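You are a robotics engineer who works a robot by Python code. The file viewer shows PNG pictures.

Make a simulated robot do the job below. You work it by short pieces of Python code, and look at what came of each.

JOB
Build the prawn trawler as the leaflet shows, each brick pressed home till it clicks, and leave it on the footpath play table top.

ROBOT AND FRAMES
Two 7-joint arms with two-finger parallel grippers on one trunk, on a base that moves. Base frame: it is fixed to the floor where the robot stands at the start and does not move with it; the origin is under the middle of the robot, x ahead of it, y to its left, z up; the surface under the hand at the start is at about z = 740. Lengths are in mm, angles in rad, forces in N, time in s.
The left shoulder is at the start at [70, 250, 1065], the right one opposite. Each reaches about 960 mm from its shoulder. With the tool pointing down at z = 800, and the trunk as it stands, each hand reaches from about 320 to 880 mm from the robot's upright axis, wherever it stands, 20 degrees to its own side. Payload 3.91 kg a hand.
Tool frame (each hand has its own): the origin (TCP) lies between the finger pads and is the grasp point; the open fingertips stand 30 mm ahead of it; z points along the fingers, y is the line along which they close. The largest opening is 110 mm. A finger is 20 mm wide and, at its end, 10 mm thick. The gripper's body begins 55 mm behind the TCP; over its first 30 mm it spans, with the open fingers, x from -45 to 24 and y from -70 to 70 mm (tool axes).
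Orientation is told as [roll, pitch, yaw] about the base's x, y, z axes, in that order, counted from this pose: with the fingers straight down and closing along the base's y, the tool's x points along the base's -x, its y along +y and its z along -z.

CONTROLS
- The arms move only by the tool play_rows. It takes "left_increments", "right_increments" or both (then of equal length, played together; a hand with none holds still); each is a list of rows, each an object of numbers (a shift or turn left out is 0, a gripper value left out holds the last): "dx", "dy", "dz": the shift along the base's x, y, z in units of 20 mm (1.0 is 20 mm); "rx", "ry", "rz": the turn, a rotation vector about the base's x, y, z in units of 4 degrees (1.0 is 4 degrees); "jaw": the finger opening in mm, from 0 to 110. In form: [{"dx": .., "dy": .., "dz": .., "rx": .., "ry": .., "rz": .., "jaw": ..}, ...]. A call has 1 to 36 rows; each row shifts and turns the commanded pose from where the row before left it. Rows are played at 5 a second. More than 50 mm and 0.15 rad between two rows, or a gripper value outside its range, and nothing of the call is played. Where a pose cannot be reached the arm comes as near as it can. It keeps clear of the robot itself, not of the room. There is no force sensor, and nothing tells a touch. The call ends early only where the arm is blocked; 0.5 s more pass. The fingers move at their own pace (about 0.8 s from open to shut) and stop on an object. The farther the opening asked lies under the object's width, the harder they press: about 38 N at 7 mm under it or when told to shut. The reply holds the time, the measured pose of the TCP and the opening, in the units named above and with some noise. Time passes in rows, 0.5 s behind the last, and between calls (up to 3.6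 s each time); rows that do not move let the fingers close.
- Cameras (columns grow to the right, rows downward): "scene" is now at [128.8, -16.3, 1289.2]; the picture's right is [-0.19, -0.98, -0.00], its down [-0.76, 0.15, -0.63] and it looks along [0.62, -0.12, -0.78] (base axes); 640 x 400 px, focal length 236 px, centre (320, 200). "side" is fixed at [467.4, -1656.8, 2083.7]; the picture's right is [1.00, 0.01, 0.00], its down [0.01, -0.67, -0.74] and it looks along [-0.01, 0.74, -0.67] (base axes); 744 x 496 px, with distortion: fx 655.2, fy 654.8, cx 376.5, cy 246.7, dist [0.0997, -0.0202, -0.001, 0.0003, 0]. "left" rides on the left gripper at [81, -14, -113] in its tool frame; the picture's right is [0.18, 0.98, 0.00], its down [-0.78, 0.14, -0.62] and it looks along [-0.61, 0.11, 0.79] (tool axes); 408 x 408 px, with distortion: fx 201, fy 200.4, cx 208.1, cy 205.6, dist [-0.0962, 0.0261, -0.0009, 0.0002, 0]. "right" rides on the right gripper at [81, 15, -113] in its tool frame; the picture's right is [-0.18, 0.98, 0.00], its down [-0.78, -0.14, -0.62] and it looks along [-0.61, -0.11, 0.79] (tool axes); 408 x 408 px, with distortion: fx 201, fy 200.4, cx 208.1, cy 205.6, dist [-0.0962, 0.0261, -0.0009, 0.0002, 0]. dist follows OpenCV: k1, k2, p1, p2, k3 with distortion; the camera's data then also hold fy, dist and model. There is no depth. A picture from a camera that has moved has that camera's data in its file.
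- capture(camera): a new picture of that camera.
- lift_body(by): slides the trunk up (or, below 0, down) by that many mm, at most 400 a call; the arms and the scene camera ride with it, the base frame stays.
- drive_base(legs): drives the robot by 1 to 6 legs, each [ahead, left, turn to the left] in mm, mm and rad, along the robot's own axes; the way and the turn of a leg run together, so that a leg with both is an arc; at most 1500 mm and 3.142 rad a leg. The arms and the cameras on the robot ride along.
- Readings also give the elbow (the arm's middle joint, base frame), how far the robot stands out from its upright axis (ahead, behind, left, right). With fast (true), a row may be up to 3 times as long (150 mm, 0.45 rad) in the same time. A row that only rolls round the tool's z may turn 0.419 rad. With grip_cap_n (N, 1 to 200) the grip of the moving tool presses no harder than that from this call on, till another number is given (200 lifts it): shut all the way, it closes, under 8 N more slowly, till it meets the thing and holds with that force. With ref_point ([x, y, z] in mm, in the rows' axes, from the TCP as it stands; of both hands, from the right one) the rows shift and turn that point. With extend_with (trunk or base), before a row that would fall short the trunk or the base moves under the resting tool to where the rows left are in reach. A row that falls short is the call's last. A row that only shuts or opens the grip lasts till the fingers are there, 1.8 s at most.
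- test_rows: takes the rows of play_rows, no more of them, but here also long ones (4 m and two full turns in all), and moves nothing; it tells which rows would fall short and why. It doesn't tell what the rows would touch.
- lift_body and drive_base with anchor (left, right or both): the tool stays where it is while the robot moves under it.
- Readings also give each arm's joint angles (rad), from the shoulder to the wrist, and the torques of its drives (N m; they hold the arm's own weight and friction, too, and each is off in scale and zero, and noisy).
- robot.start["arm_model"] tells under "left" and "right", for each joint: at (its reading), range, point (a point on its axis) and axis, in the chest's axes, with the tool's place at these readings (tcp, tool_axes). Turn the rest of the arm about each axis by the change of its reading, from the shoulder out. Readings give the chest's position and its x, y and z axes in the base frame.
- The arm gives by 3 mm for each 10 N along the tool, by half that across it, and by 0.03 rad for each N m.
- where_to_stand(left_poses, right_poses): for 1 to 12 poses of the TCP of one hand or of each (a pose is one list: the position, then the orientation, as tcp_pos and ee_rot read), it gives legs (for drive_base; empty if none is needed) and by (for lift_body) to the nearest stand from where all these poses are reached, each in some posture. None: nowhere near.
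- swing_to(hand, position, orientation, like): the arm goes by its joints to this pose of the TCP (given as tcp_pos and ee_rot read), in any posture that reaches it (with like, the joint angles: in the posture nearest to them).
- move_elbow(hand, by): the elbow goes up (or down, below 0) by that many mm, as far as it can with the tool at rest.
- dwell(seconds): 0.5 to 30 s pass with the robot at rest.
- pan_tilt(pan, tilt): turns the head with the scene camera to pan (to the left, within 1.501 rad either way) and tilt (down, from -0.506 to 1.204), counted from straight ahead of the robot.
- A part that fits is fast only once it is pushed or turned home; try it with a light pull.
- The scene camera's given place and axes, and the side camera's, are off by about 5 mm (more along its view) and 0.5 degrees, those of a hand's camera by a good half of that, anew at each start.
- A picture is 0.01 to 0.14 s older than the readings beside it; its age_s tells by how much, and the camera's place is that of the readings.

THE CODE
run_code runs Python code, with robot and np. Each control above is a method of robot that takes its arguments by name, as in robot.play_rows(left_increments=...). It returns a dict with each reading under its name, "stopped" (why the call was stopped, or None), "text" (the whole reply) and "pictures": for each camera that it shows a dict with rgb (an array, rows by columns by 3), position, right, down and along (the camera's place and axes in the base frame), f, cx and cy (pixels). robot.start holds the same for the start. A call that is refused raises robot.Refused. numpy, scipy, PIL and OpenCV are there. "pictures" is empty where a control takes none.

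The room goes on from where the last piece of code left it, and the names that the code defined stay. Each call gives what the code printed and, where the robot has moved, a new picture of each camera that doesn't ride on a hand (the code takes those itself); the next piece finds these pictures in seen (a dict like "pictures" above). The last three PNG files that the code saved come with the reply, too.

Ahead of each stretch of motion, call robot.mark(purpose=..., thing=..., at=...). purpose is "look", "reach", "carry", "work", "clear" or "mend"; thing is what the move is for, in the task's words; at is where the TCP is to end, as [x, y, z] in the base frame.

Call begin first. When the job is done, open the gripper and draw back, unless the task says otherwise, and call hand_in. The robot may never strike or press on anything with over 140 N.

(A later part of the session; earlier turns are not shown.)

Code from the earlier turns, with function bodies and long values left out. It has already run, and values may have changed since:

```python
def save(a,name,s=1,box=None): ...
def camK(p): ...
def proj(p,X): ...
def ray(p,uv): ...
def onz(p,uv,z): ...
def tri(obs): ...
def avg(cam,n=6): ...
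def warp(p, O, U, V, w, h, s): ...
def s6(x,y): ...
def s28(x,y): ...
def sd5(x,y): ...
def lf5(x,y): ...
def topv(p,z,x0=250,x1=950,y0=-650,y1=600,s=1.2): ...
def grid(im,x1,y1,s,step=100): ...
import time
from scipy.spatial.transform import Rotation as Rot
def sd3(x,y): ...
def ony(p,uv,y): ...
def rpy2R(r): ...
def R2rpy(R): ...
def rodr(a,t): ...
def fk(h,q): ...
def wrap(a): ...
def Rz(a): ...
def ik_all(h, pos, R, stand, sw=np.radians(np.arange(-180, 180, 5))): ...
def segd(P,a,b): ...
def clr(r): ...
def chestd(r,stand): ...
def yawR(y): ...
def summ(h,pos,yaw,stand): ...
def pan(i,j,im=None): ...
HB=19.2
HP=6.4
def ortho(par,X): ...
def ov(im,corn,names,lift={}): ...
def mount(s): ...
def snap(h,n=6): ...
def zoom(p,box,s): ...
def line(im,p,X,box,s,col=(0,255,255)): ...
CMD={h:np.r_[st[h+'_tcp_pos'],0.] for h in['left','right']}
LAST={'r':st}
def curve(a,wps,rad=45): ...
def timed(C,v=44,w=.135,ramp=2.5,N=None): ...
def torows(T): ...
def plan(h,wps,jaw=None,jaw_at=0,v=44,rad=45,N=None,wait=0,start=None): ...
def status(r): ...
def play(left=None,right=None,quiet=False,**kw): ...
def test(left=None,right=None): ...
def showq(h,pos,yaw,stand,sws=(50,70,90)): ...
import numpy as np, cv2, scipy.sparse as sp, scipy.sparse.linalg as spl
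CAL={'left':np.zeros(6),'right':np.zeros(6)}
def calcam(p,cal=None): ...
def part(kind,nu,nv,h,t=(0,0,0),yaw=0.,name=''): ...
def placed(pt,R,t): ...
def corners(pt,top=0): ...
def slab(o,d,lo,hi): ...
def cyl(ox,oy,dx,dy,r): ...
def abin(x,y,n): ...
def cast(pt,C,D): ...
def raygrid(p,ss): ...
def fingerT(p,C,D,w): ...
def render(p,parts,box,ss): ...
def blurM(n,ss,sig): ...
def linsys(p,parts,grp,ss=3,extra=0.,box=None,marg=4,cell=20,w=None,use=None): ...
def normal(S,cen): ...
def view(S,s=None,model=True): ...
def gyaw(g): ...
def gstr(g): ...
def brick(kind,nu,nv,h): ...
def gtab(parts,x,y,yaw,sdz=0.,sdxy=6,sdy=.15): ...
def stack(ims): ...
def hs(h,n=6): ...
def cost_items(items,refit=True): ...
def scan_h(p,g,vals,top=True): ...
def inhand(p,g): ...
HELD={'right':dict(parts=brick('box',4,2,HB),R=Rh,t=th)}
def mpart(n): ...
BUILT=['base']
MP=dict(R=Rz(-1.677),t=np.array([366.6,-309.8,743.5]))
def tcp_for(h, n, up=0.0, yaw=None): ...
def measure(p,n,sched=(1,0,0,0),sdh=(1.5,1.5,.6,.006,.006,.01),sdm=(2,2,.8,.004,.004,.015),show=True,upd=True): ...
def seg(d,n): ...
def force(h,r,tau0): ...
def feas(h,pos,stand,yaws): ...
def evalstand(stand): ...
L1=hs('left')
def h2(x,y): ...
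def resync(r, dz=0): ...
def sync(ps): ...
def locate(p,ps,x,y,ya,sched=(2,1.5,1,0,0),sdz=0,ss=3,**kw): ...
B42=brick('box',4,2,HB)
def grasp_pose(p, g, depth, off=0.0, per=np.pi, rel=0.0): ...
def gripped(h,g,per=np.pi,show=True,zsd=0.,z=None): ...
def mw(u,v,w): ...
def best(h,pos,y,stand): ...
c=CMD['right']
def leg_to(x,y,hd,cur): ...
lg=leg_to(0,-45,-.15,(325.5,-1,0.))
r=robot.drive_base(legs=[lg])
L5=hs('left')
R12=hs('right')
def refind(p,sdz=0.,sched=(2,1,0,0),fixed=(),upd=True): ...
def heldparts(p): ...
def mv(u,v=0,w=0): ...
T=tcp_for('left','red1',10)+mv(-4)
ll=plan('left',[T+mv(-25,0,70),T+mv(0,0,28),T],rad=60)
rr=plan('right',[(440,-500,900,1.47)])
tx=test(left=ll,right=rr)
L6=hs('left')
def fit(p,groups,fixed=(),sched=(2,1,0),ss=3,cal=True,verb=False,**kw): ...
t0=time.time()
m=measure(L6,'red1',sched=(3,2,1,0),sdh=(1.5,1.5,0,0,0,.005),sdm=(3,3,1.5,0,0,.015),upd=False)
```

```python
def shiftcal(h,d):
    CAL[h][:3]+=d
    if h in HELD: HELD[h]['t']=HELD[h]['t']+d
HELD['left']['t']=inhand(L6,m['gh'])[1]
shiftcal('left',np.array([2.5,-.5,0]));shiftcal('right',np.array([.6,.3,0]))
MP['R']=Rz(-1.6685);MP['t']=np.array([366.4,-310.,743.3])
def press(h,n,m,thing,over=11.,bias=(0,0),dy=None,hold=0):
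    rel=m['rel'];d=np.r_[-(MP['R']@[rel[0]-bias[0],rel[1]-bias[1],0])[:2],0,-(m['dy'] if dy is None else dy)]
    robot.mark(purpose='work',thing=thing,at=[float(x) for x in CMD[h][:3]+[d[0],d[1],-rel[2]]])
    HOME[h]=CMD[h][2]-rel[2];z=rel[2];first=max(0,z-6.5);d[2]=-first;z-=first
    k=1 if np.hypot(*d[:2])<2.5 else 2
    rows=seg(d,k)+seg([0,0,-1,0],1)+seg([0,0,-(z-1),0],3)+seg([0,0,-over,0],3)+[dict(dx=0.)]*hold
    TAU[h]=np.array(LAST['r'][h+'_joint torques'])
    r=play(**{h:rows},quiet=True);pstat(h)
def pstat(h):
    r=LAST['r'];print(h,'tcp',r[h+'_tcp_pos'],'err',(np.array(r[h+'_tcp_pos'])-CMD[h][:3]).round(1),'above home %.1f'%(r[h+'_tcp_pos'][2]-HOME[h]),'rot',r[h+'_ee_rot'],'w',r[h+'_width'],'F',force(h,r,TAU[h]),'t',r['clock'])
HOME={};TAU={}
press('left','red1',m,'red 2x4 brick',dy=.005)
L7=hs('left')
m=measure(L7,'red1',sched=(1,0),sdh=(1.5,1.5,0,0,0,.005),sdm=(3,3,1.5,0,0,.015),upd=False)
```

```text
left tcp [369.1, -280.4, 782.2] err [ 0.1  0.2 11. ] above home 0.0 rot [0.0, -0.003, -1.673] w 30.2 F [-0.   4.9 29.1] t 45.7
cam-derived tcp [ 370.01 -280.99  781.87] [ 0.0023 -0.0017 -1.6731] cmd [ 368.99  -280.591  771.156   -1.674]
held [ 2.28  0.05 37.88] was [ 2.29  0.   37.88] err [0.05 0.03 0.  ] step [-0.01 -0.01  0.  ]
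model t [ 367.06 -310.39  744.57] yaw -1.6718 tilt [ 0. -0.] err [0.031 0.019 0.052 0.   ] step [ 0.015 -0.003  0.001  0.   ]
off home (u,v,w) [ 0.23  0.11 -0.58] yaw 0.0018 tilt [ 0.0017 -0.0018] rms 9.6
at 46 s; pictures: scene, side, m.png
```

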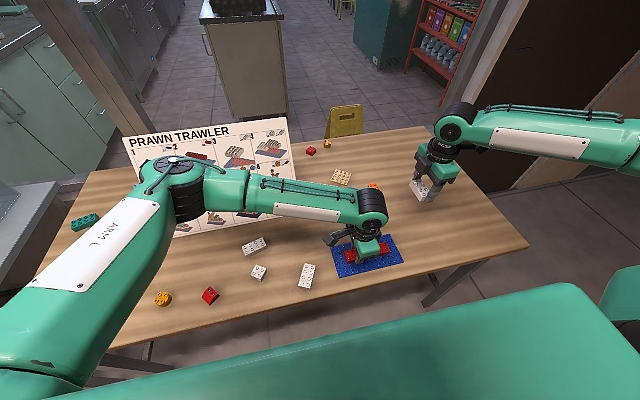

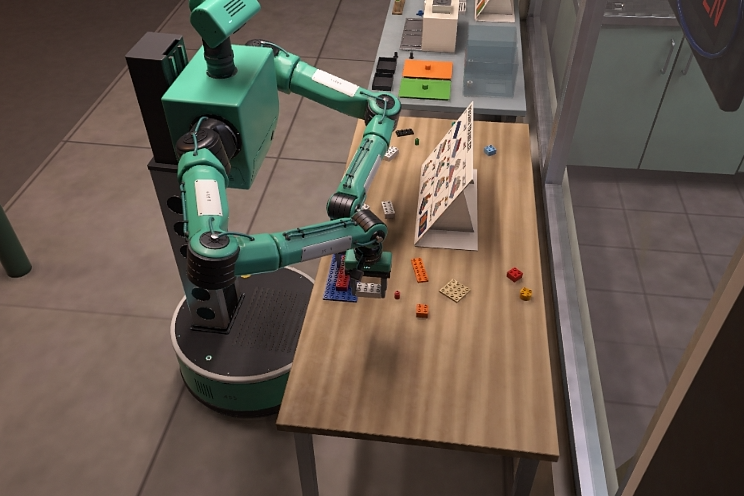

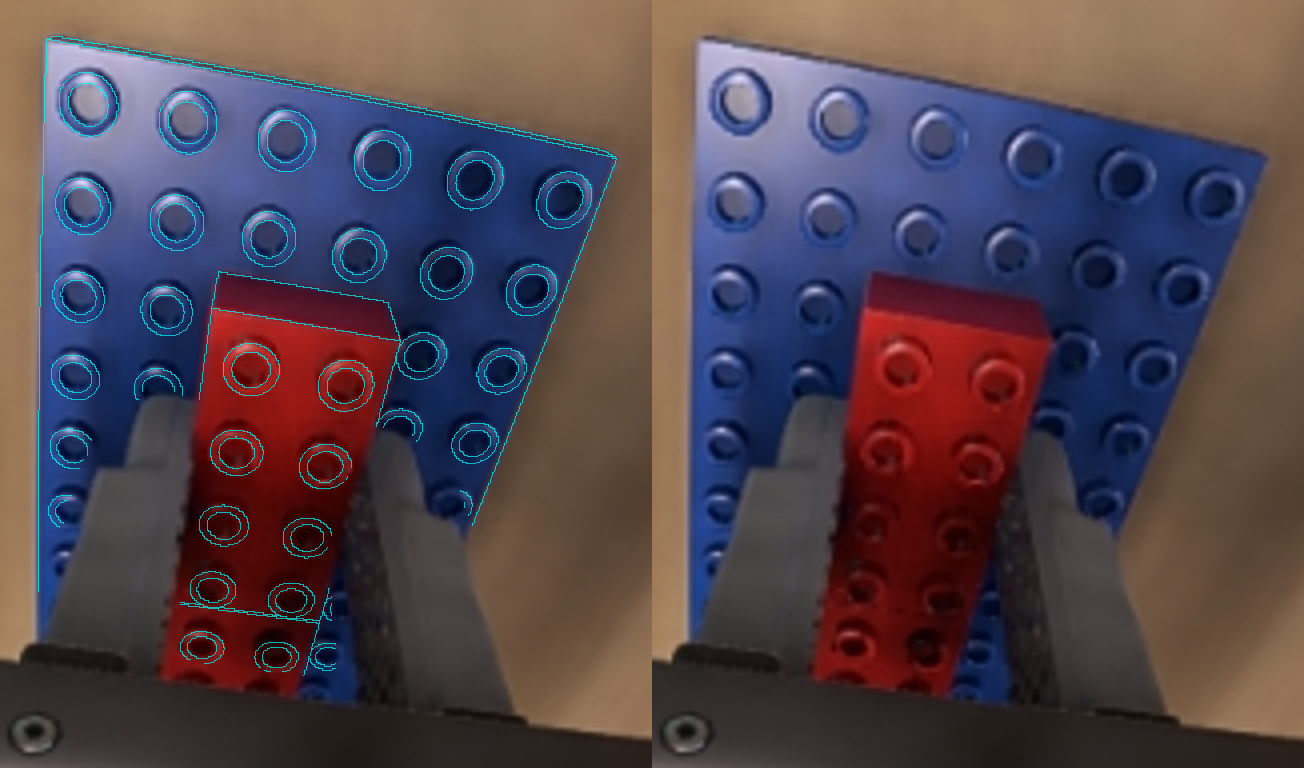

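```python
def pull(h,n,up=3.2,show=False):
    play(**{h:seg([0,0,HOME[h]+up-CMD[h][2],0],3)},quiet=True);pstat(h)
    p=hs(h);t=MP['t'].copy();MP['t']=t+[0,0,up*.6]
    m=measure(p,n,sched=(2,1,0),sdh=(1.,1.,0,0,0,.005),sdm=(3,3,3,0.005,0.005,.015),upd=False,show=show)
    MP['t']=np.r_[m['gm']['t'][:2],t[2]];MP['R']=Rz(gyaw(m['gm']))
    return m
m=pull('left','red1')
B22=brick('box',2,2,HB);B44=brick('box',4,4,HP);BY=brick('round',2,2,HB);BS=brick('slope',2,2,HB);B11=brick('round',1,1,HB)
EST={};ims=[]
for k,p,ps,x,y,ya in [('whL',L1,B42,502,305,-2.14),('whB',L5,B42,492,-12,-1.39),('wh22',L5,B22,411,-9,.85),('whA',L5,B42,359,-129,-.57),('slope',L5,BS,393,118,2.4),('yA',L1,BY,422,228,0.)]:
    print(k,end=' ');g,S=locate(p,ps,x,y,ya,sched=(3,2,1,0));EST[k]=g;ims.append(view(S,5))
def hst(ims):
    H=max(i.shape[0] for i in ims);return np.hstack([np.pad(i,((0,H-i.shape[0]),(0,4),(0,0))) for i in ims])
save(hst([stack(ims[:3]),stack(ims[3:])]),'a.png')
```

```text
left tcp [368.8, -281.3, 784.8] err [-0.2 -0.7 -0.6] above home 2.6 rot [0.0, -0.001, -1.673] w 30.2 F [-0.5  0.9  0.4] t 46.7
cam-derived tcp [ 368.6  -281.22  784.75] [ 1.3000e-03 -3.0000e-04 -1.6733e+00] cmd [ 368.99  -280.591  785.356   -1.674]
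held [ 2.29  0.04 37.88] was [ 2.29  0.   37.88] err [0.05 0.03 0.  ] step [ 0.   -0.01  0.  ]
model t [ 365.63 -310.55  747.3 ] yaw -1.6719 tilt [-0.    -0.003] err [0.03  0.02  0.093 0.   ] step [-0.008 -0.008 -0.     0.   ]
off home (u,v,w) [ 0.24  0.09 -0.53] yaw 0.0012 tilt [ 0.0001 -0.0012] rms 9.3
whL t [500.14 305.42 737.2 ] yaw -2.1479 tilt [ 0. -0.] err [0.043 0.048 0.    0.002] step [-0.012  0.007  0.     0.   ] rms 11.4
whB t [491.73  -9.71 737.2 ] yaw -1.3895 tilt [-0.  0.] err [0.142 0.192 0.    0.005] step [ 0.012  0.02   0.    -0.   ] rms 15.1
wh22 t [411.2   -7.07 737.2 ] yaw 0.8677 tilt [-0.  0.] err [0.097 0.096 0.    0.007] step [ 0.013 -0.012 -0.    -0.   ] rms 11.2
whA t [ 357.62 -127.69  737.2 ] yaw -0.5735 tilt [-0.  0.] err [0.138 0.131 0.    0.006] step [ 0.005 -0.004  0.    -0.001] rms 11.6
slope t [393.83 121.31 737.2 ] yaw 2.1531 tilt [ 0. -0.] err [0.08  0.065 0.    0.005] step [-0.022 -0.003 -0.    -0.001] rms 12.5
yA t [421.81 230.66 737.2 ] yaw -0.4662 tilt [0. 0.] err [0.089 0.097 0.    0.008] step [-0.001 -0.013  0.     0.   ] rms 13.2
at 47 s; pictures: scene, side, a.png
```

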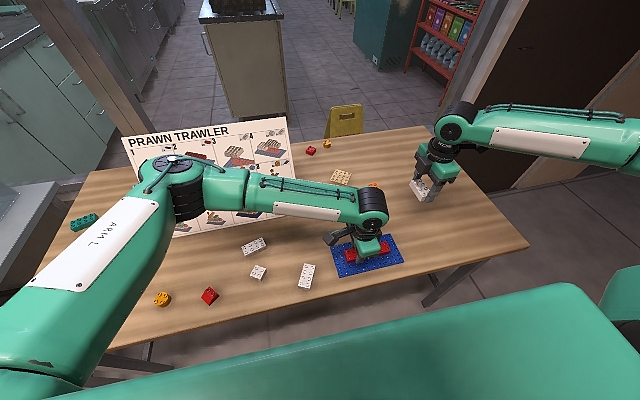

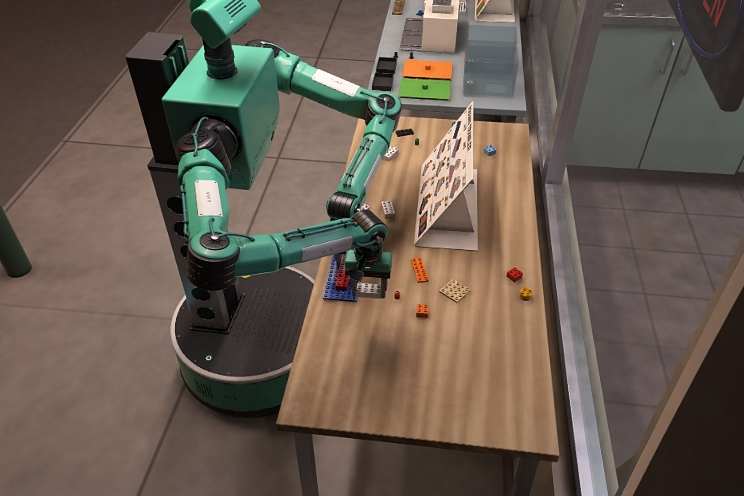

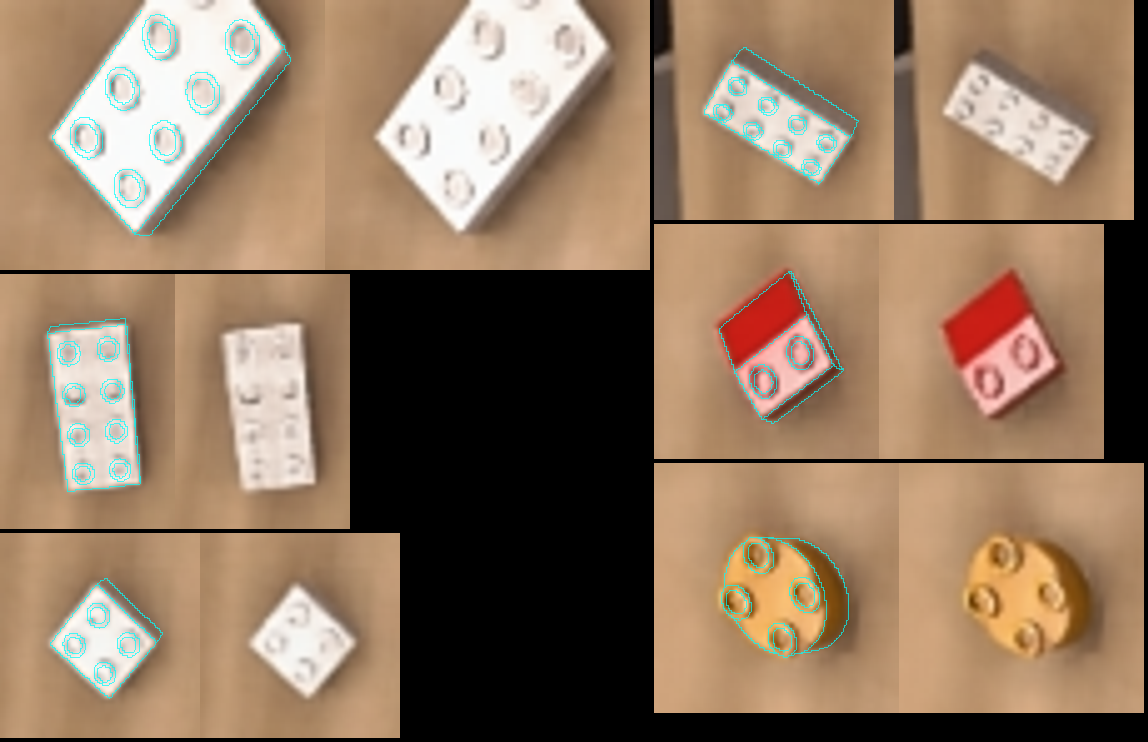

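```python
B24=brick('box',2,4,HB)
def as24(g): return dict(g,parts=B24,R=g['R']@Rz(np.pi/2))
HELD['right']['parts']=B24;HELD['right']['R']=HELD['right']['R']@Rz(np.pi/2)
for k in('whL','whB','whA'): EST[k]=as24(EST[k])
def release(h,n,jaw,thing):
    robot.mark(purpose='clear',thing=thing,at=[float(x) for x in CMD[h][:3]+[0,0,50]])
    dz=HOME[h]-0.3-CMD[h][2]
    play(**{h:seg([0,0,dz,0],2)+[dict(dx=0.),dict(jaw=float(jaw))]},quiet=True)
    BUILT.append(n);HELD.pop(h)
def near(a,ref,per=np.pi): return ref+(a-ref+per/2)%per-per/2
def hover(g,ref,z=820,per=np.pi,off=0.):
    ya=near(gyaw(g),ref,per);return np.r_[g['t'][:2]-(yawR(ya)@[off,0,0])[:2],z,ya]
def both(ll,rr):
    tx=test(left=ll,right=rr);print(tx,len(ll or []),len(rr or []));assert tx.startswith('every')
    play(left=ll,right=rr)
release('left','red1',86,'red 2x4 brick')
c=CMD['left'];TL_=hover(EST['whL'],-1.);T=tcp_for('right','w1',10);print(TL_,T)
ll=plan('left',[c+[0,0,75,0],TL_+[-10,-40,50,0],TL_],rad=60)
rr=plan('right',[T+mv(10,0,50),T],rad=50,wait=5)
robot.mark(purpose='carry',thing='white 2x4 brick',at=[float(x) for x in T[:3]-[0,0,10]])
both(ll,rr)
R13=hs('right');L8=hs('left')
m=measure(R13,'w1',sched=(2,1,0),sdh=(1.5,1.5,0,0,0,.005),sdm=(3,3,1.5,0,0,.015),upd=False)
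g,S=locate(L8,B24,*EST['whL']['t'][:2],gyaw(EST['whL']),sdz=3,ss=4,sched=(2,1,0));EST['whL']=g;save(view(S),'b.png')
```

```text
[ 5.00140328e+02  3.05417434e+02  8.20000000e+02 -5.77079006e-01] [ 371.52677078 -252.47974344  805.82610628    1.47114691]
every row is in reach 18 15
left tcp [500.7, 305.0, 819.9] err [ 0.6 -0.4 -0.1] rot [0.001, -0.002, -0.579] w 85.9 q [ 1.43  1.37 -1.8   2.05  1.36 -1.25  0.3 ] elb [ 261.  560. 1128.]
right tcp [372.0, -255.1, 804.9] err [ 0.5 -2.6 -0.9] rot [-0.002, 0.007, 1.472] w 62.8 q [ 1.5   0.72 -1.97  2.23  1.24 -1.26 -0.04] elb [ 301. -598. 1116.]
t 52.6 chest [-0.1, -45.1, 1147.9] base [-0.8, -42.9, -0.141] stopped None
cam-derived tcp [ 372.34 -254.33  806.1 ] [-0.0018  0.0053  1.4732] cmd [ 371.527 -252.48   805.826    1.471]
cam-derived tcp [500.27 304.93 819.31] [ 0.0036 -0.0007 -0.5807] cmd [ 5.00140e+02  3.05417e+02  8.20000e+02 -5.77000e-01]
held [-5.54 -0.06 33.33] was [-5.63 -0.   33.33] err [0.02 0.02 0.  ] step [-0.    0.02 -0.  ]
model t [ 366.47 -310.95  743.43] yaw -1.6688 tilt [-0.  0.] err [0.012 0.013 0.048 0.   ] step [-0.003  0.01  -0.    -0.   ]
off home (u,v,w) [ 1.71  0.41 10.11] yaw -0.0045 tilt [-0.0013 -0.0018] rms 10.7
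t [500.71 304.52 738.05] yaw -0.5733 tilt [-0. -0.] err [0.077 0.044 0.179 0.001] step [ 0.014 -0.002 -0.015 -0.   ] rms 11.1
at 53 s; pictures: scene, side, m.png, b.png
```

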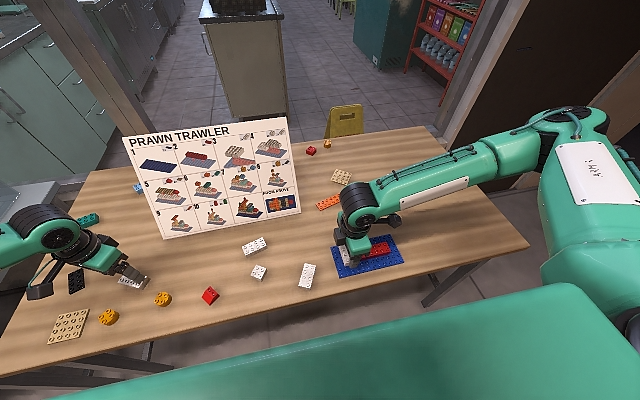

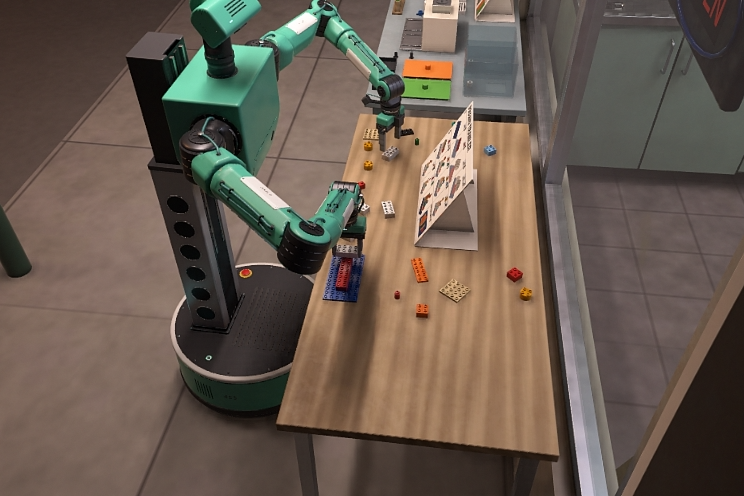

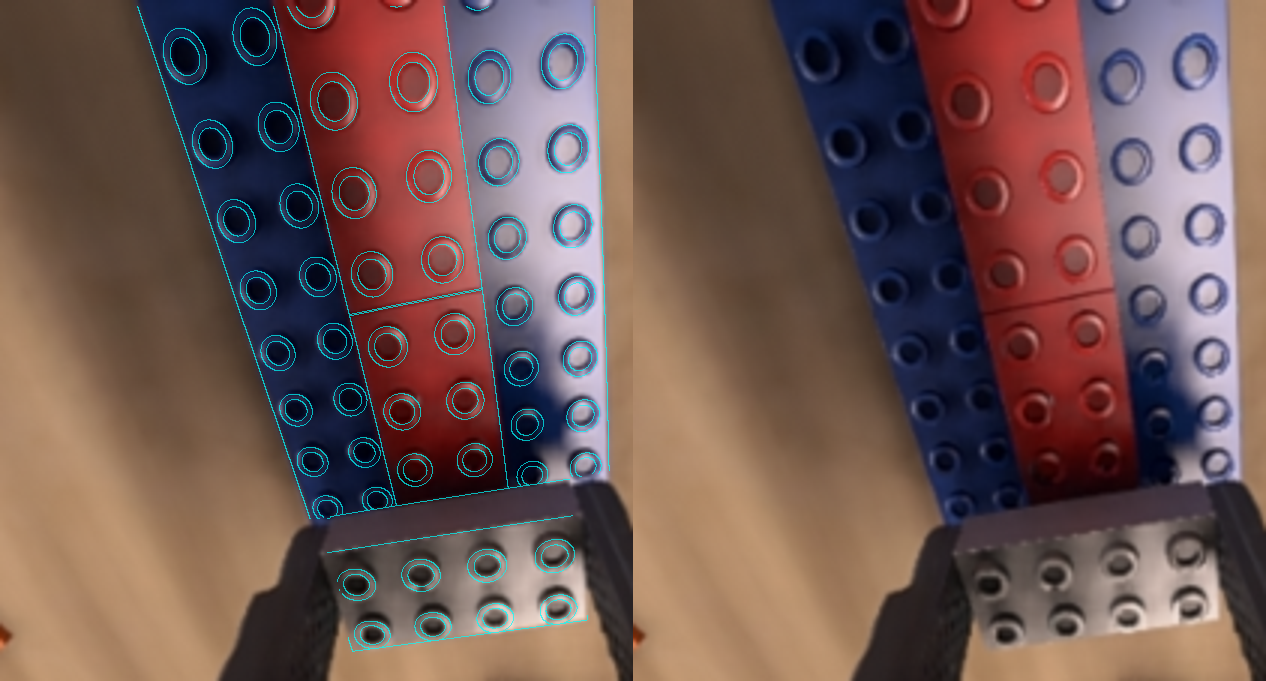

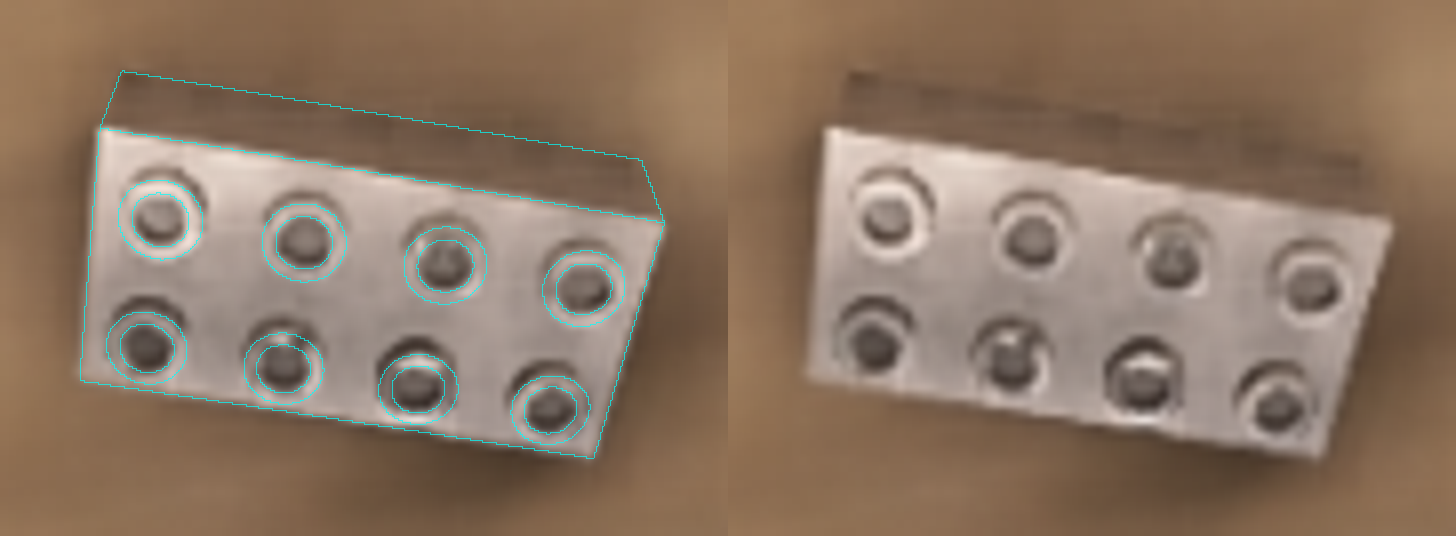

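```python
def lineup(h,m,up=5.5,bias=(0,0),dy=None,n=2):
    rel=m['rel'];return seg(np.r_[-(MP['R']@[rel[0]-bias[0],rel[1]-bias[1],0])[:2],up-rel[2],-(m['dy'] if dy is None else dy)],n)
T=grasp_pose(L8,EST['whL'],35.5);print(T)
play(left=plan('left',[T],v=25)+[dict(jaw=0.)],right=lineup('right',m,dy=-.003))
L9=gripped('left',EST['whL'])
R14=hs('right')
m=measure(R14,'w1',sched=(1,0),sdh=(1.5,1.5,0,0,0,.005),sdm=(3,3,1.5,0,0,.015),upd=False,show=False)
```

```text
[ 5.00578794e+02  3.05008634e+02  7.74239493e+02 -5.69661160e-01]
left tcp [502.2, 304.9, 773.3] err [ 1.6 -0.1 -0.9] rot [0.001, -0.005, -0.567] w 62.8 q [ 1.37  1.32 -1.87  2.    1.3  -1.14  0.32] elb [ 272.  552. 1119.]
right tcp [373.2, -252.2, 801.7] err [ 1.9 -1.5  0.5] rot [-0.002, 0.007, 1.472] w 62.8 q [ 1.49  0.71 -1.98  2.22  1.22 -1.26 -0.04] elb [ 303. -594. 1112.]
t 55.4 chest [-0.3, -45.4, 1149.4] base [-0.8, -42.9, -0.141] stopped None
cam-derived tcp [501.4  304.47 771.63] [ 0.0011 -0.0051 -0.5723] cmd [ 5.00579e+02  3.05009e+02  7.74239e+02 -5.70000e-01]
in hand [-0.51 -0.07 33.79] yaw -0.0000 t [501.96 304.07 737.85] yaw -0.5723 tilt [ 0. -0.] err [0.092 0.047 0.15  0.001] step [ 0.011 -0.006 -0.015 -0.   ] rms 12.6
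cam-derived tcp [ 371.59 -252.36  801.72] [-1.2000e-03  6.2000e-03  1.4715e+00] cmd [ 371.293 -250.736  801.214    1.474]
held [-5.56 -0.04 33.33] was [-5.63 -0.   33.33] err [0.02 0.02 0.  ] step [ 0.    0.01 -0.  ]
model t [ 365.51 -310.86  743.67] yaw -1.6702 tilt [-0.  0.] err [0.011 0.013 0.046 0.   ] step [-0.012  0.008 -0.023 -0.   ]
off home (u,v,w) [-0.16  0.32  5.48] yaw -0.0030 tilt [-0.0022 -0.0012] rms 10.9
at 55 s; pictures: scene, side, g.png
```

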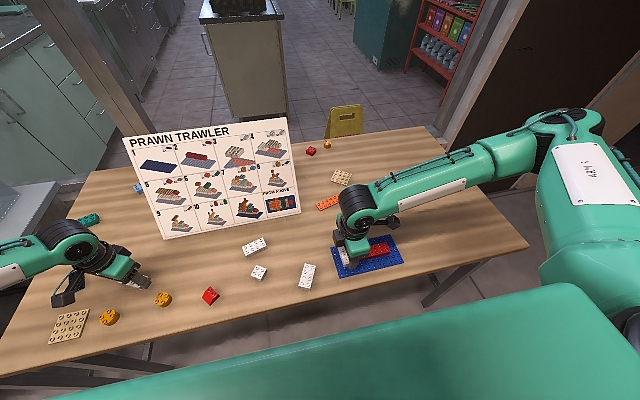

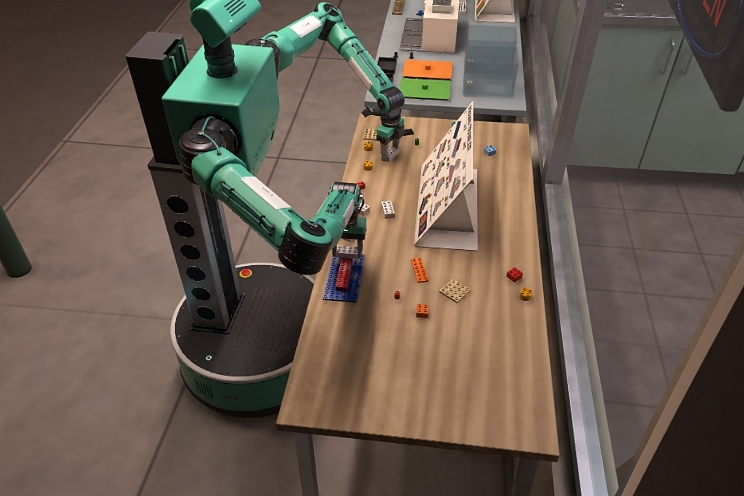

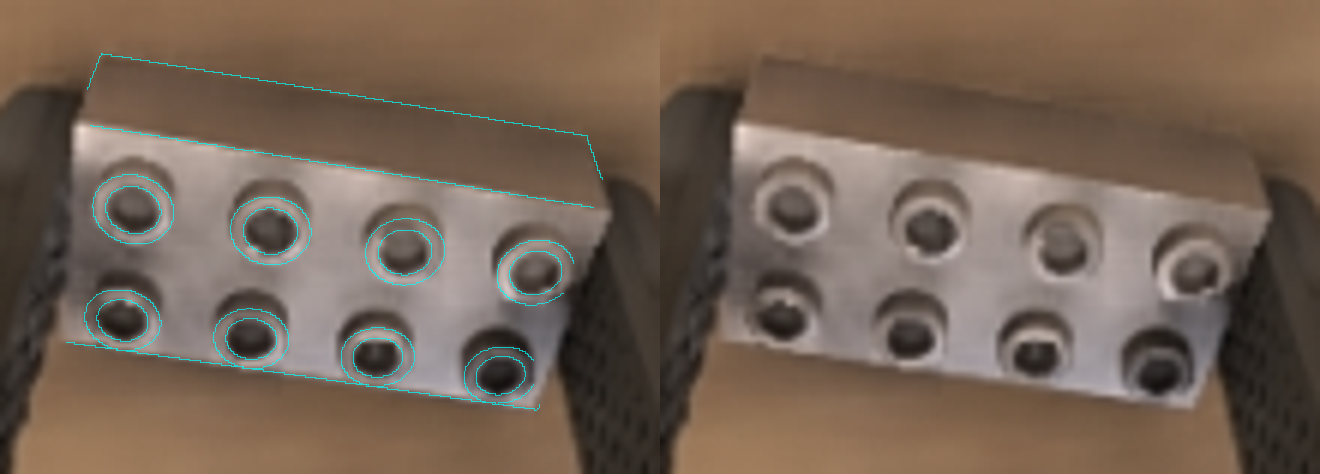

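```python
press('right','w1',m,'white 2x4 brick',over=8.5,dy=0)
R15=hs('right')
m=measure(R15,'w1',sched=(2,1,0),sdh=(1.5,1.5,0,0,0,.005),sdm=(3,3,1.5,0,0,.015),upd=False)
```

```text
right tcp [372.5, -251.4, 802.1] err [ 1.5 -0.5 14.9] above home 6.4 rot [-0.001, 0.017, 1.47] w 62.8 F [-0.2 -3.4 35.7] t 57.3
cam-derived tcp [ 372.73 -252.51  800.92] [-0.0015  0.0164  1.4713] cmd [ 370.956 -250.863  787.232    1.474]
held [-5.53 -0.05 33.33] was [-5.63 -0.   33.33] err [0.02 0.02 0.  ] step [ 0.    0.02 -0.  ]
model t [ 366.6  -311.67  743.43] yaw -1.6714 tilt [-0.  0.] err [0.011 0.012 0.045 0.   ] step [-0.002  0.01   0.005 -0.   ]
off home (u,v,w) [-0.46  0.26  4.88] yaw -0.0038 tilt [-0.0123 -0.0015] rms 10.7
at 57 s; pictures: scene, side, m.png
```

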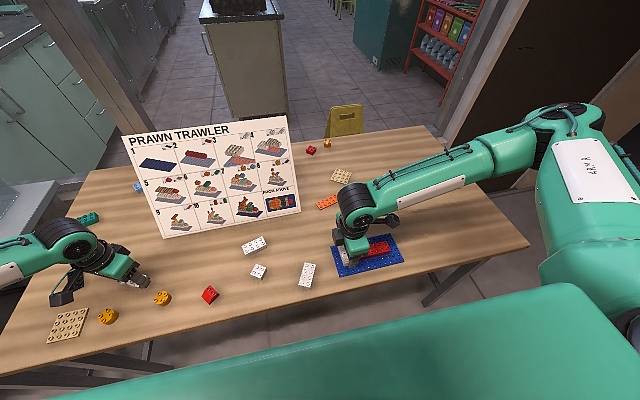

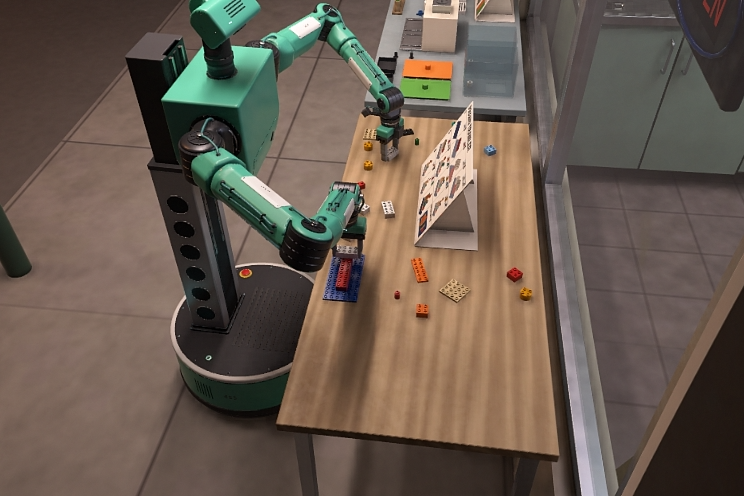

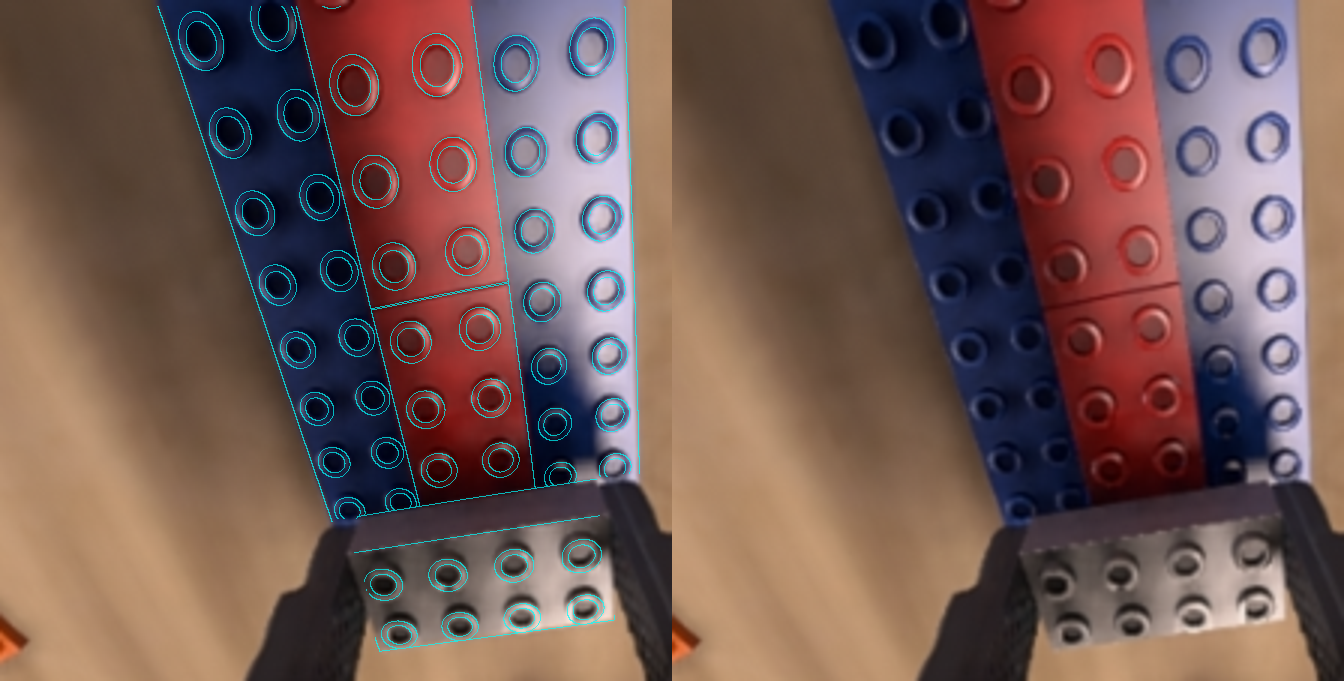

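```python
def localmask(p,X,rad):
    uv=proj(calcam(p),X);yy,xx=np.mgrid[:408,:408];q=dict(p);q['mask']=np.hypot(xx-uv[0],yy-uv[1])<rad;return q
for nm,p in(('R14',R14),('R15',R15)):
    print(nm,'free z, tilt');measure(p,'w1',sched=(1,0),sdh=(1.5,1.5,2,.02,.02,.01),sdm=(3,3,1.5,.01,.01,.015),upd=False,show=False)
    print(nm,'local');measure(localmask(p,mw(-56,0,25),75),'w1',sched=(1,0),sdh=(1.5,1.5,2,.0,.0,.01),sdm=(3,3,1.5,0,0,.015),upd=False,show=False)
save(zoom(R15,(150,110,290,235),10),'a.png')
```

```text
R14 free z, tilt
held [-6.43 -0.1  34.22] was [-5.63 -0.   33.33] err [0.06 0.13 0.13] step [-0.   -0.01  0.01]
model t [ 365.5  -310.86  743.66] yaw -1.6703 tilt [-0.0006  0.0017] err [0.011 0.013 0.048 0.   ] step [-0.003  0.004 -0.009 -0.   ]
off home (u,v,w) [-1.   0.4  4.7] yaw -0.0033 tilt [ 0.0118 -0.0013] rms 10.8
R14 local
held [-6.07 -0.07 34.07] was [-5.63 -0.   33.33] err [0.03 0.11 0.15] step [0.   0.01 0.01]
model t [ 365.45 -310.71  743.46] yaw -1.6723 tilt [-0. -0.] err [0.04  0.057 0.14  0.001] step [-0.005  0.016 -0.022  0.   ]
off home (u,v,w) [-0.53  0.28  4.95] yaw -0.0007 tilt [-0.0022 -0.0012] rms 12.9
R15 free z, tilt
held [-6.37 -0.07 34.18] was [-5.63 -0.   33.33] err [0.07 0.13 0.14] step [-0.   -0.    0.01]
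model t [ 366.6  -311.66  743.44] yaw -1.6715 tilt [-0.0013  0.0011] err [0.011 0.012 0.047 0.   ] step [ 0.002  0.001 -0.008 -0.   ]
off home (u,v,w) [-1.25  0.31  4.06] yaw -0.0030 tilt [-0.0008 -0.0006] rms 10.6
R15 local
held [-6.04 -0.05 34.02] was [-5.63 -0.   33.33] err [0.03 0.11 0.15] step [-0.    0.02 -0.01]
model t [ 366.56 -311.52  743.27] yaw -1.6727 tilt [-0. -0.] err [0.04  0.057 0.141 0.001] step [ 0.004  0.005 -0.011  0.   ]
off home (u,v,w) [-0.81  0.22  4.33] yaw -0.0011 tilt [-0.0123 -0.0016] rms 12.7
at 57 s; pictures: a.png
```

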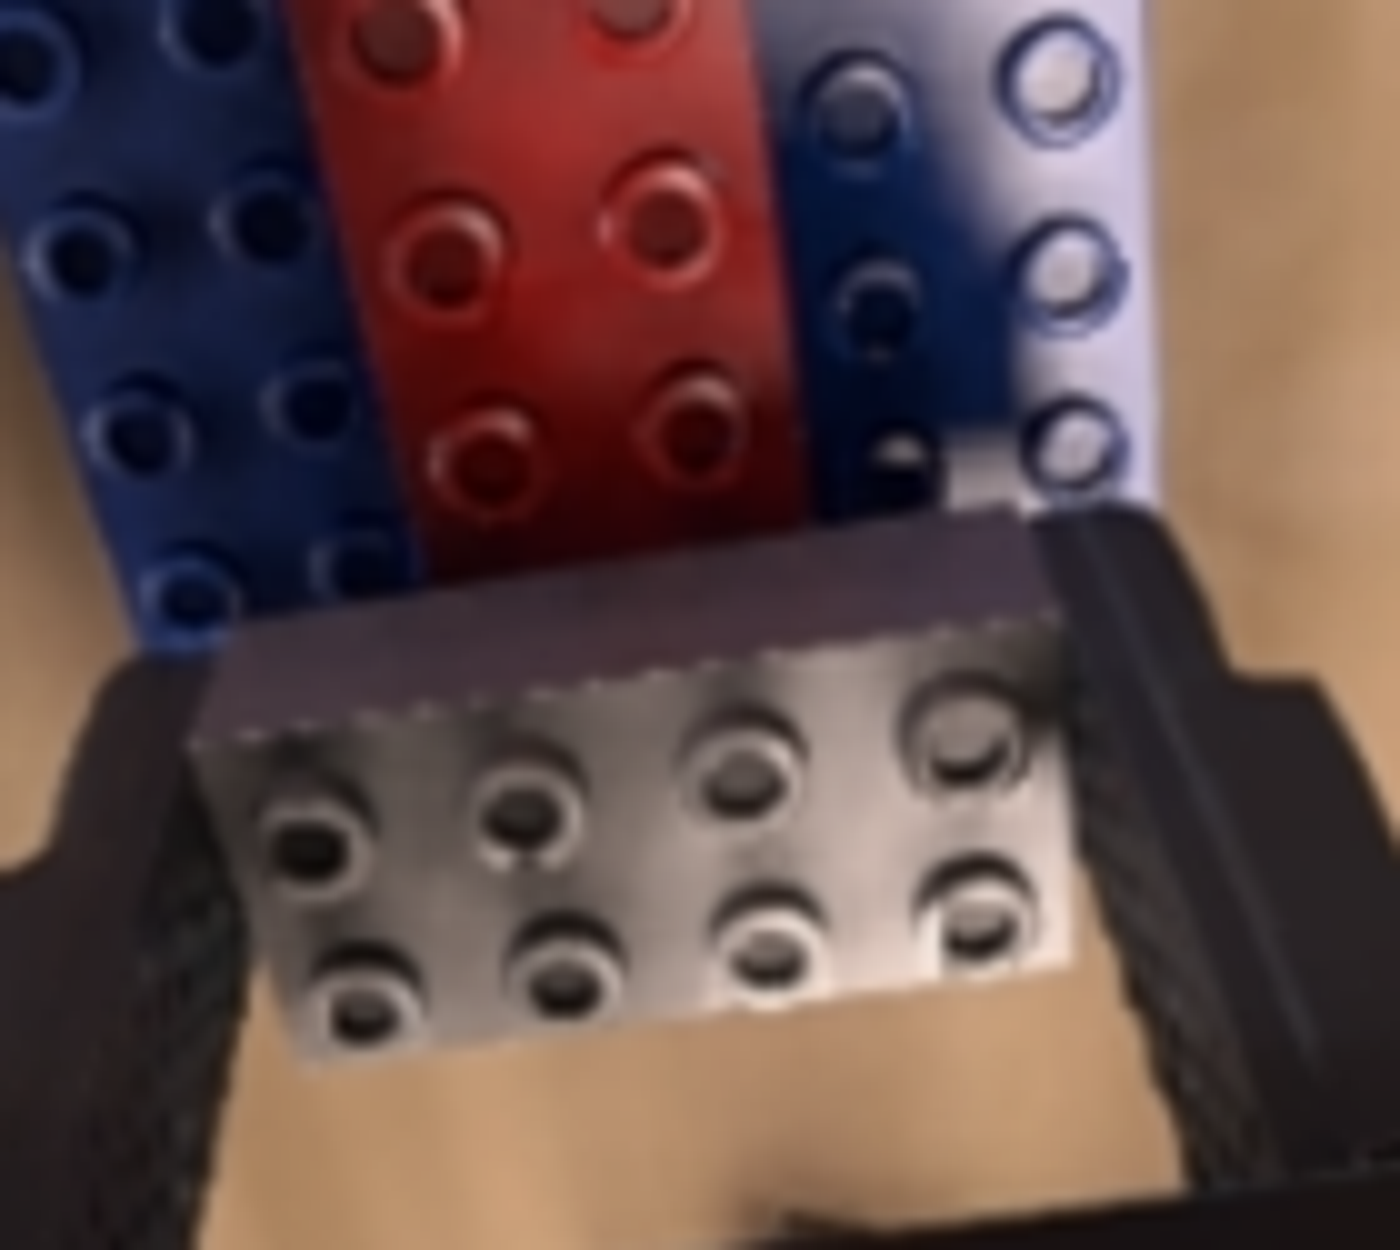

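```python
HELD['right']['t']=np.array([-6.2,-0.07,34.2])
HOME['right']+=0.85
robot.mark(purpose='mend',thing='white 2x4 brick',at=[371,-252,797])
play(right=seg([0,0,HOME['right']+5.2-CMD['right'][2],0],2)+seg(mv(0.9,-.15,0),1),quiet=True);pstat('right')
R16=hs('right')
print('free');m1=measure(R16,'w1',sched=(1,0),sdh=(1.5,1.5,2,.02,.02,.01),sdm=(3,3,1.5,.01,.01,.015),upd=False,show=False)
print('fixed');m=measure(R16,'w1',sched=(1,0),sdh=(1.5,1.5,0,0,0,.01),sdm=(3,3,1.5,0,0,.015),upd=False,show=False)
print('local');m2=measure(localmask(R16,mw(-56,0,25),75),'w1',sched=(1,0),sdh=(1.5,1.5,0,.0,.0,.01),sdm=(3,3,1.5,0,0,.015),upd=False,show=False)
```

```text
right tcp [371.1, -253.4, 801.6] err [ 0.4 -1.7 -0.2] above home 5.0 rot [-0.002, 0.006, 1.471] w 62.8 F [-0.  -0.2  0.7] t 58.3
cam-derived tcp [ 370.41 -251.91  801.58] [-0.0024  0.0069  1.473 ] cmd [ 370.716 -251.743  801.782    1.474]
free
held [-6.43 -0.08 34.27] was [-6.2  -0.07 34.2 ] err [0.06 0.13 0.14] step [ 0.    0.01 -0.  ]
model t [ 365.13 -310.14  743.37] yaw -1.6686 tilt [-0.0021  0.0036] err [0.011 0.013 0.047 0.   ] step [-0.006  0.006 -0.011  0.   ]
off home (u,v,w) [-0.58 -0.22  4.92] yaw -0.0040 tilt [0.0119 0.0003] rms 10.6
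fixed
held [-6.16 -0.07 34.2 ] was [-6.2  -0.07 34.2 ] err [0.02 0.02 0.  ] step [-0.    0.01 -0.  ]
model t [ 365.13 -310.14  743.39] yaw -1.6686 tilt [-0.  0.] err [0.011 0.013 0.046 0.   ] step [-0.012  0.015 -0.01   0.   ]
off home (u,v,w) [-0.39 -0.29  4.75] yaw -0.0046 tilt [-0.0028 -0.0024] rms 10.7
local
held [-6.16 -0.07 34.2 ] was [-6.2  -0.07 34.2 ] err [0.03 0.02 0.  ] step [ 0.    0.01 -0.  ]
model t [ 365.06 -309.97  743.18] yaw -1.6700 tilt [-0. -0.] err [0.039 0.056 0.138 0.001] step [-0.008  0.005  0.015 -0.   ]
off home (u,v,w) [-0.23 -0.29  4.96] yaw -0.0025 tilt [-0.0028 -0.0024] rms 12.5
at 58 s; pictures: scene, side
```

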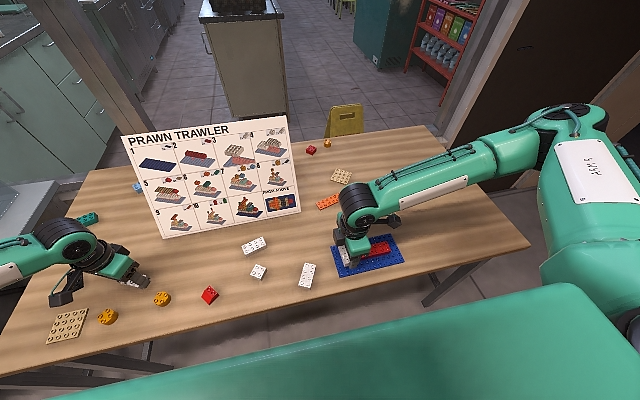

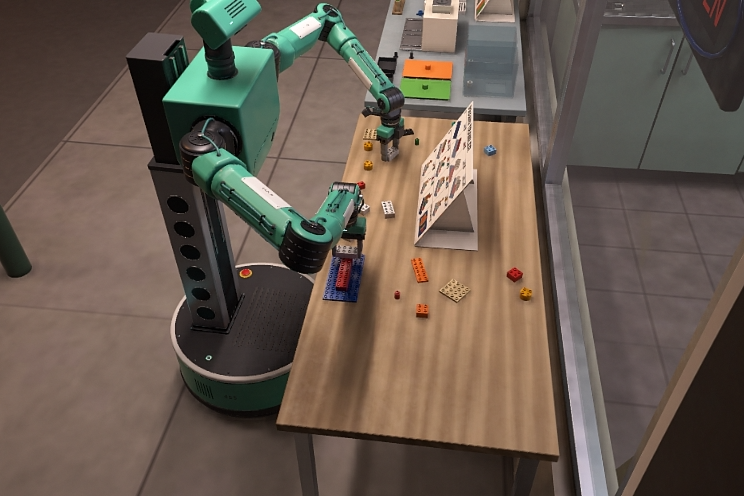

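```python
robot.mark(purpose='work',thing='white 2x4 brick',at=[371,-252,797])
play(right=seg(mv(0.55,.25,0),1)+seg([0,0,-4.8,0],3),quiet=True);pstat('right')
R17=hs('right')
m=measure(R17,'w1',sched=(1,0),sdh=(1.5,1.5,0,0,0,.01),sdm=(3,3,1.5,0,0,.015),upd=False,show=False)
```

```text
right tcp [371.7, -253.5, 798.4] err [ 0.8 -1.2  1.4] above home 1.8 rot [-0.004, 0.007, 1.471] w 62.8 F [1.  1.4 5.2] t 59.2
cam-derived tcp [ 372.26 -252.77  799.52] [-0.0042  0.0068  1.4711] cmd [ 370.909 -252.315  796.982    1.474]
held [-6.16 -0.06 34.2 ] was [-6.2  -0.07 34.2 ] err [0.02 0.02 0.  ] step [-0.    0.01 -0.  ]
model t [ 366.61 -310.57  743.63] yaw -1.6699 tilt [-0.  0.] err [0.011 0.013 0.044 0.   ] step [ 0.005  0.01  -0.003 -0.   ]
off home (u,v,w) [-0.01  0.1   2.45] yaw -0.0051 tilt [-0.0028 -0.0042] rms 10.5
at 59 s; pictures: scene, side
```

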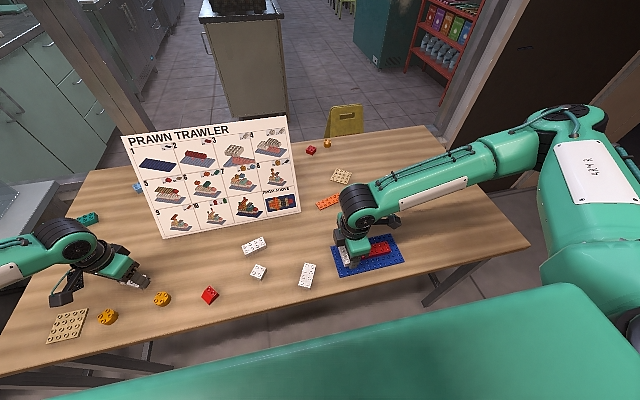

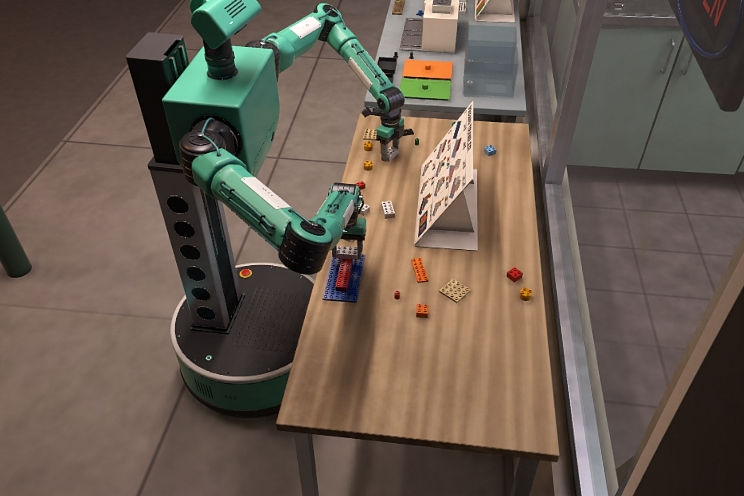

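```python
play(right=seg([0,0,-9,0],3),quiet=True);pstat('right')
R18=hs('right')
m=measure(R18,'w1',sched=(2,1,0),sdh=(1.5,1.5,0,0,0,.01),sdm=(3,3,1.5,0,0,.015),upd=False,show=False)
```

```text
right tcp [370.6, -253.2, 796.2] err [-0.3 -0.9  8.2] above home -0.4 rot [-0.002, 0.008, 1.469] w 62.8 F [-0.  -4.8 28.9] t 59.9
cam-derived tcp [ 372.26 -252.57  796.34] [-0.0027  0.0087  1.475 ] cmd [ 370.909 -252.315  787.982    1.474]
held [-6.15 -0.06 34.2 ] was [-6.2  -0.07 34.2 ] err [0.02 0.02 0.  ] step [-0.    0.02 -0.  ]
model t [ 366.7  -310.47  743.19] yaw -1.6667 tilt [-0.  0.] err [0.011 0.012 0.043 0.   ] step [-0.     0.004 -0.004 -0.   ]
off home (u,v,w) [-0.02  0.14 -0.29] yaw -0.0049 tilt [-0.0046 -0.0027] rms 11.0
at 60 s; pictures: scene, side
```

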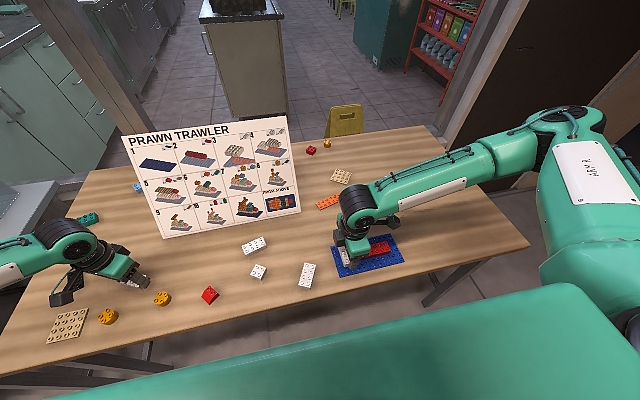

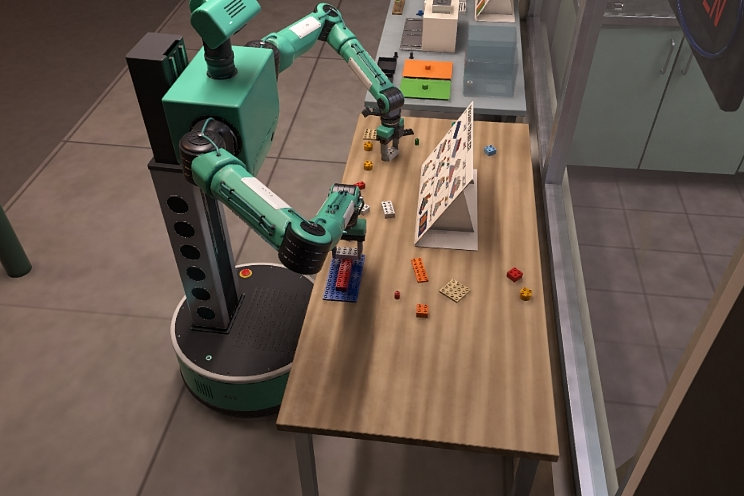

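```python
HOME['right']-=0.1
m=pull('right','w1',up=2.2)
```

```text
right tcp [371.6, -253.7, 796.8] err [ 0.7 -1.4 -1.9] above home 0.3 rot [-0.002, 0.004, 1.47] w 62.8 F [ 0.1  0.1 -1.7] t 60.9
cam-derived tcp [ 371.11 -253.08  798.37] [-1.2000e-03  5.5000e-03  1.4714e+00] cmd [ 370.909 -252.315  798.682    1.474]
held [-6.15 -0.05 34.2 ] was [-6.2  -0.07 34.2 ] err [0.02 0.02 0.  ] step [-0.    0.01 -0.  ]
model t [ 365.34 -310.63  744.43] yaw -1.6708 tilt [-0.0019 -0.0051] err [0.011 0.013 0.047 0.   ] step [-0.003  0.003 -0.002 -0.   ]
off home (u,v,w) [0.1  0.11 0.17] yaw -0.0038 tilt [-0.0067  0.0001] rms 10.7
at 61 s; pictures: scene, side
```

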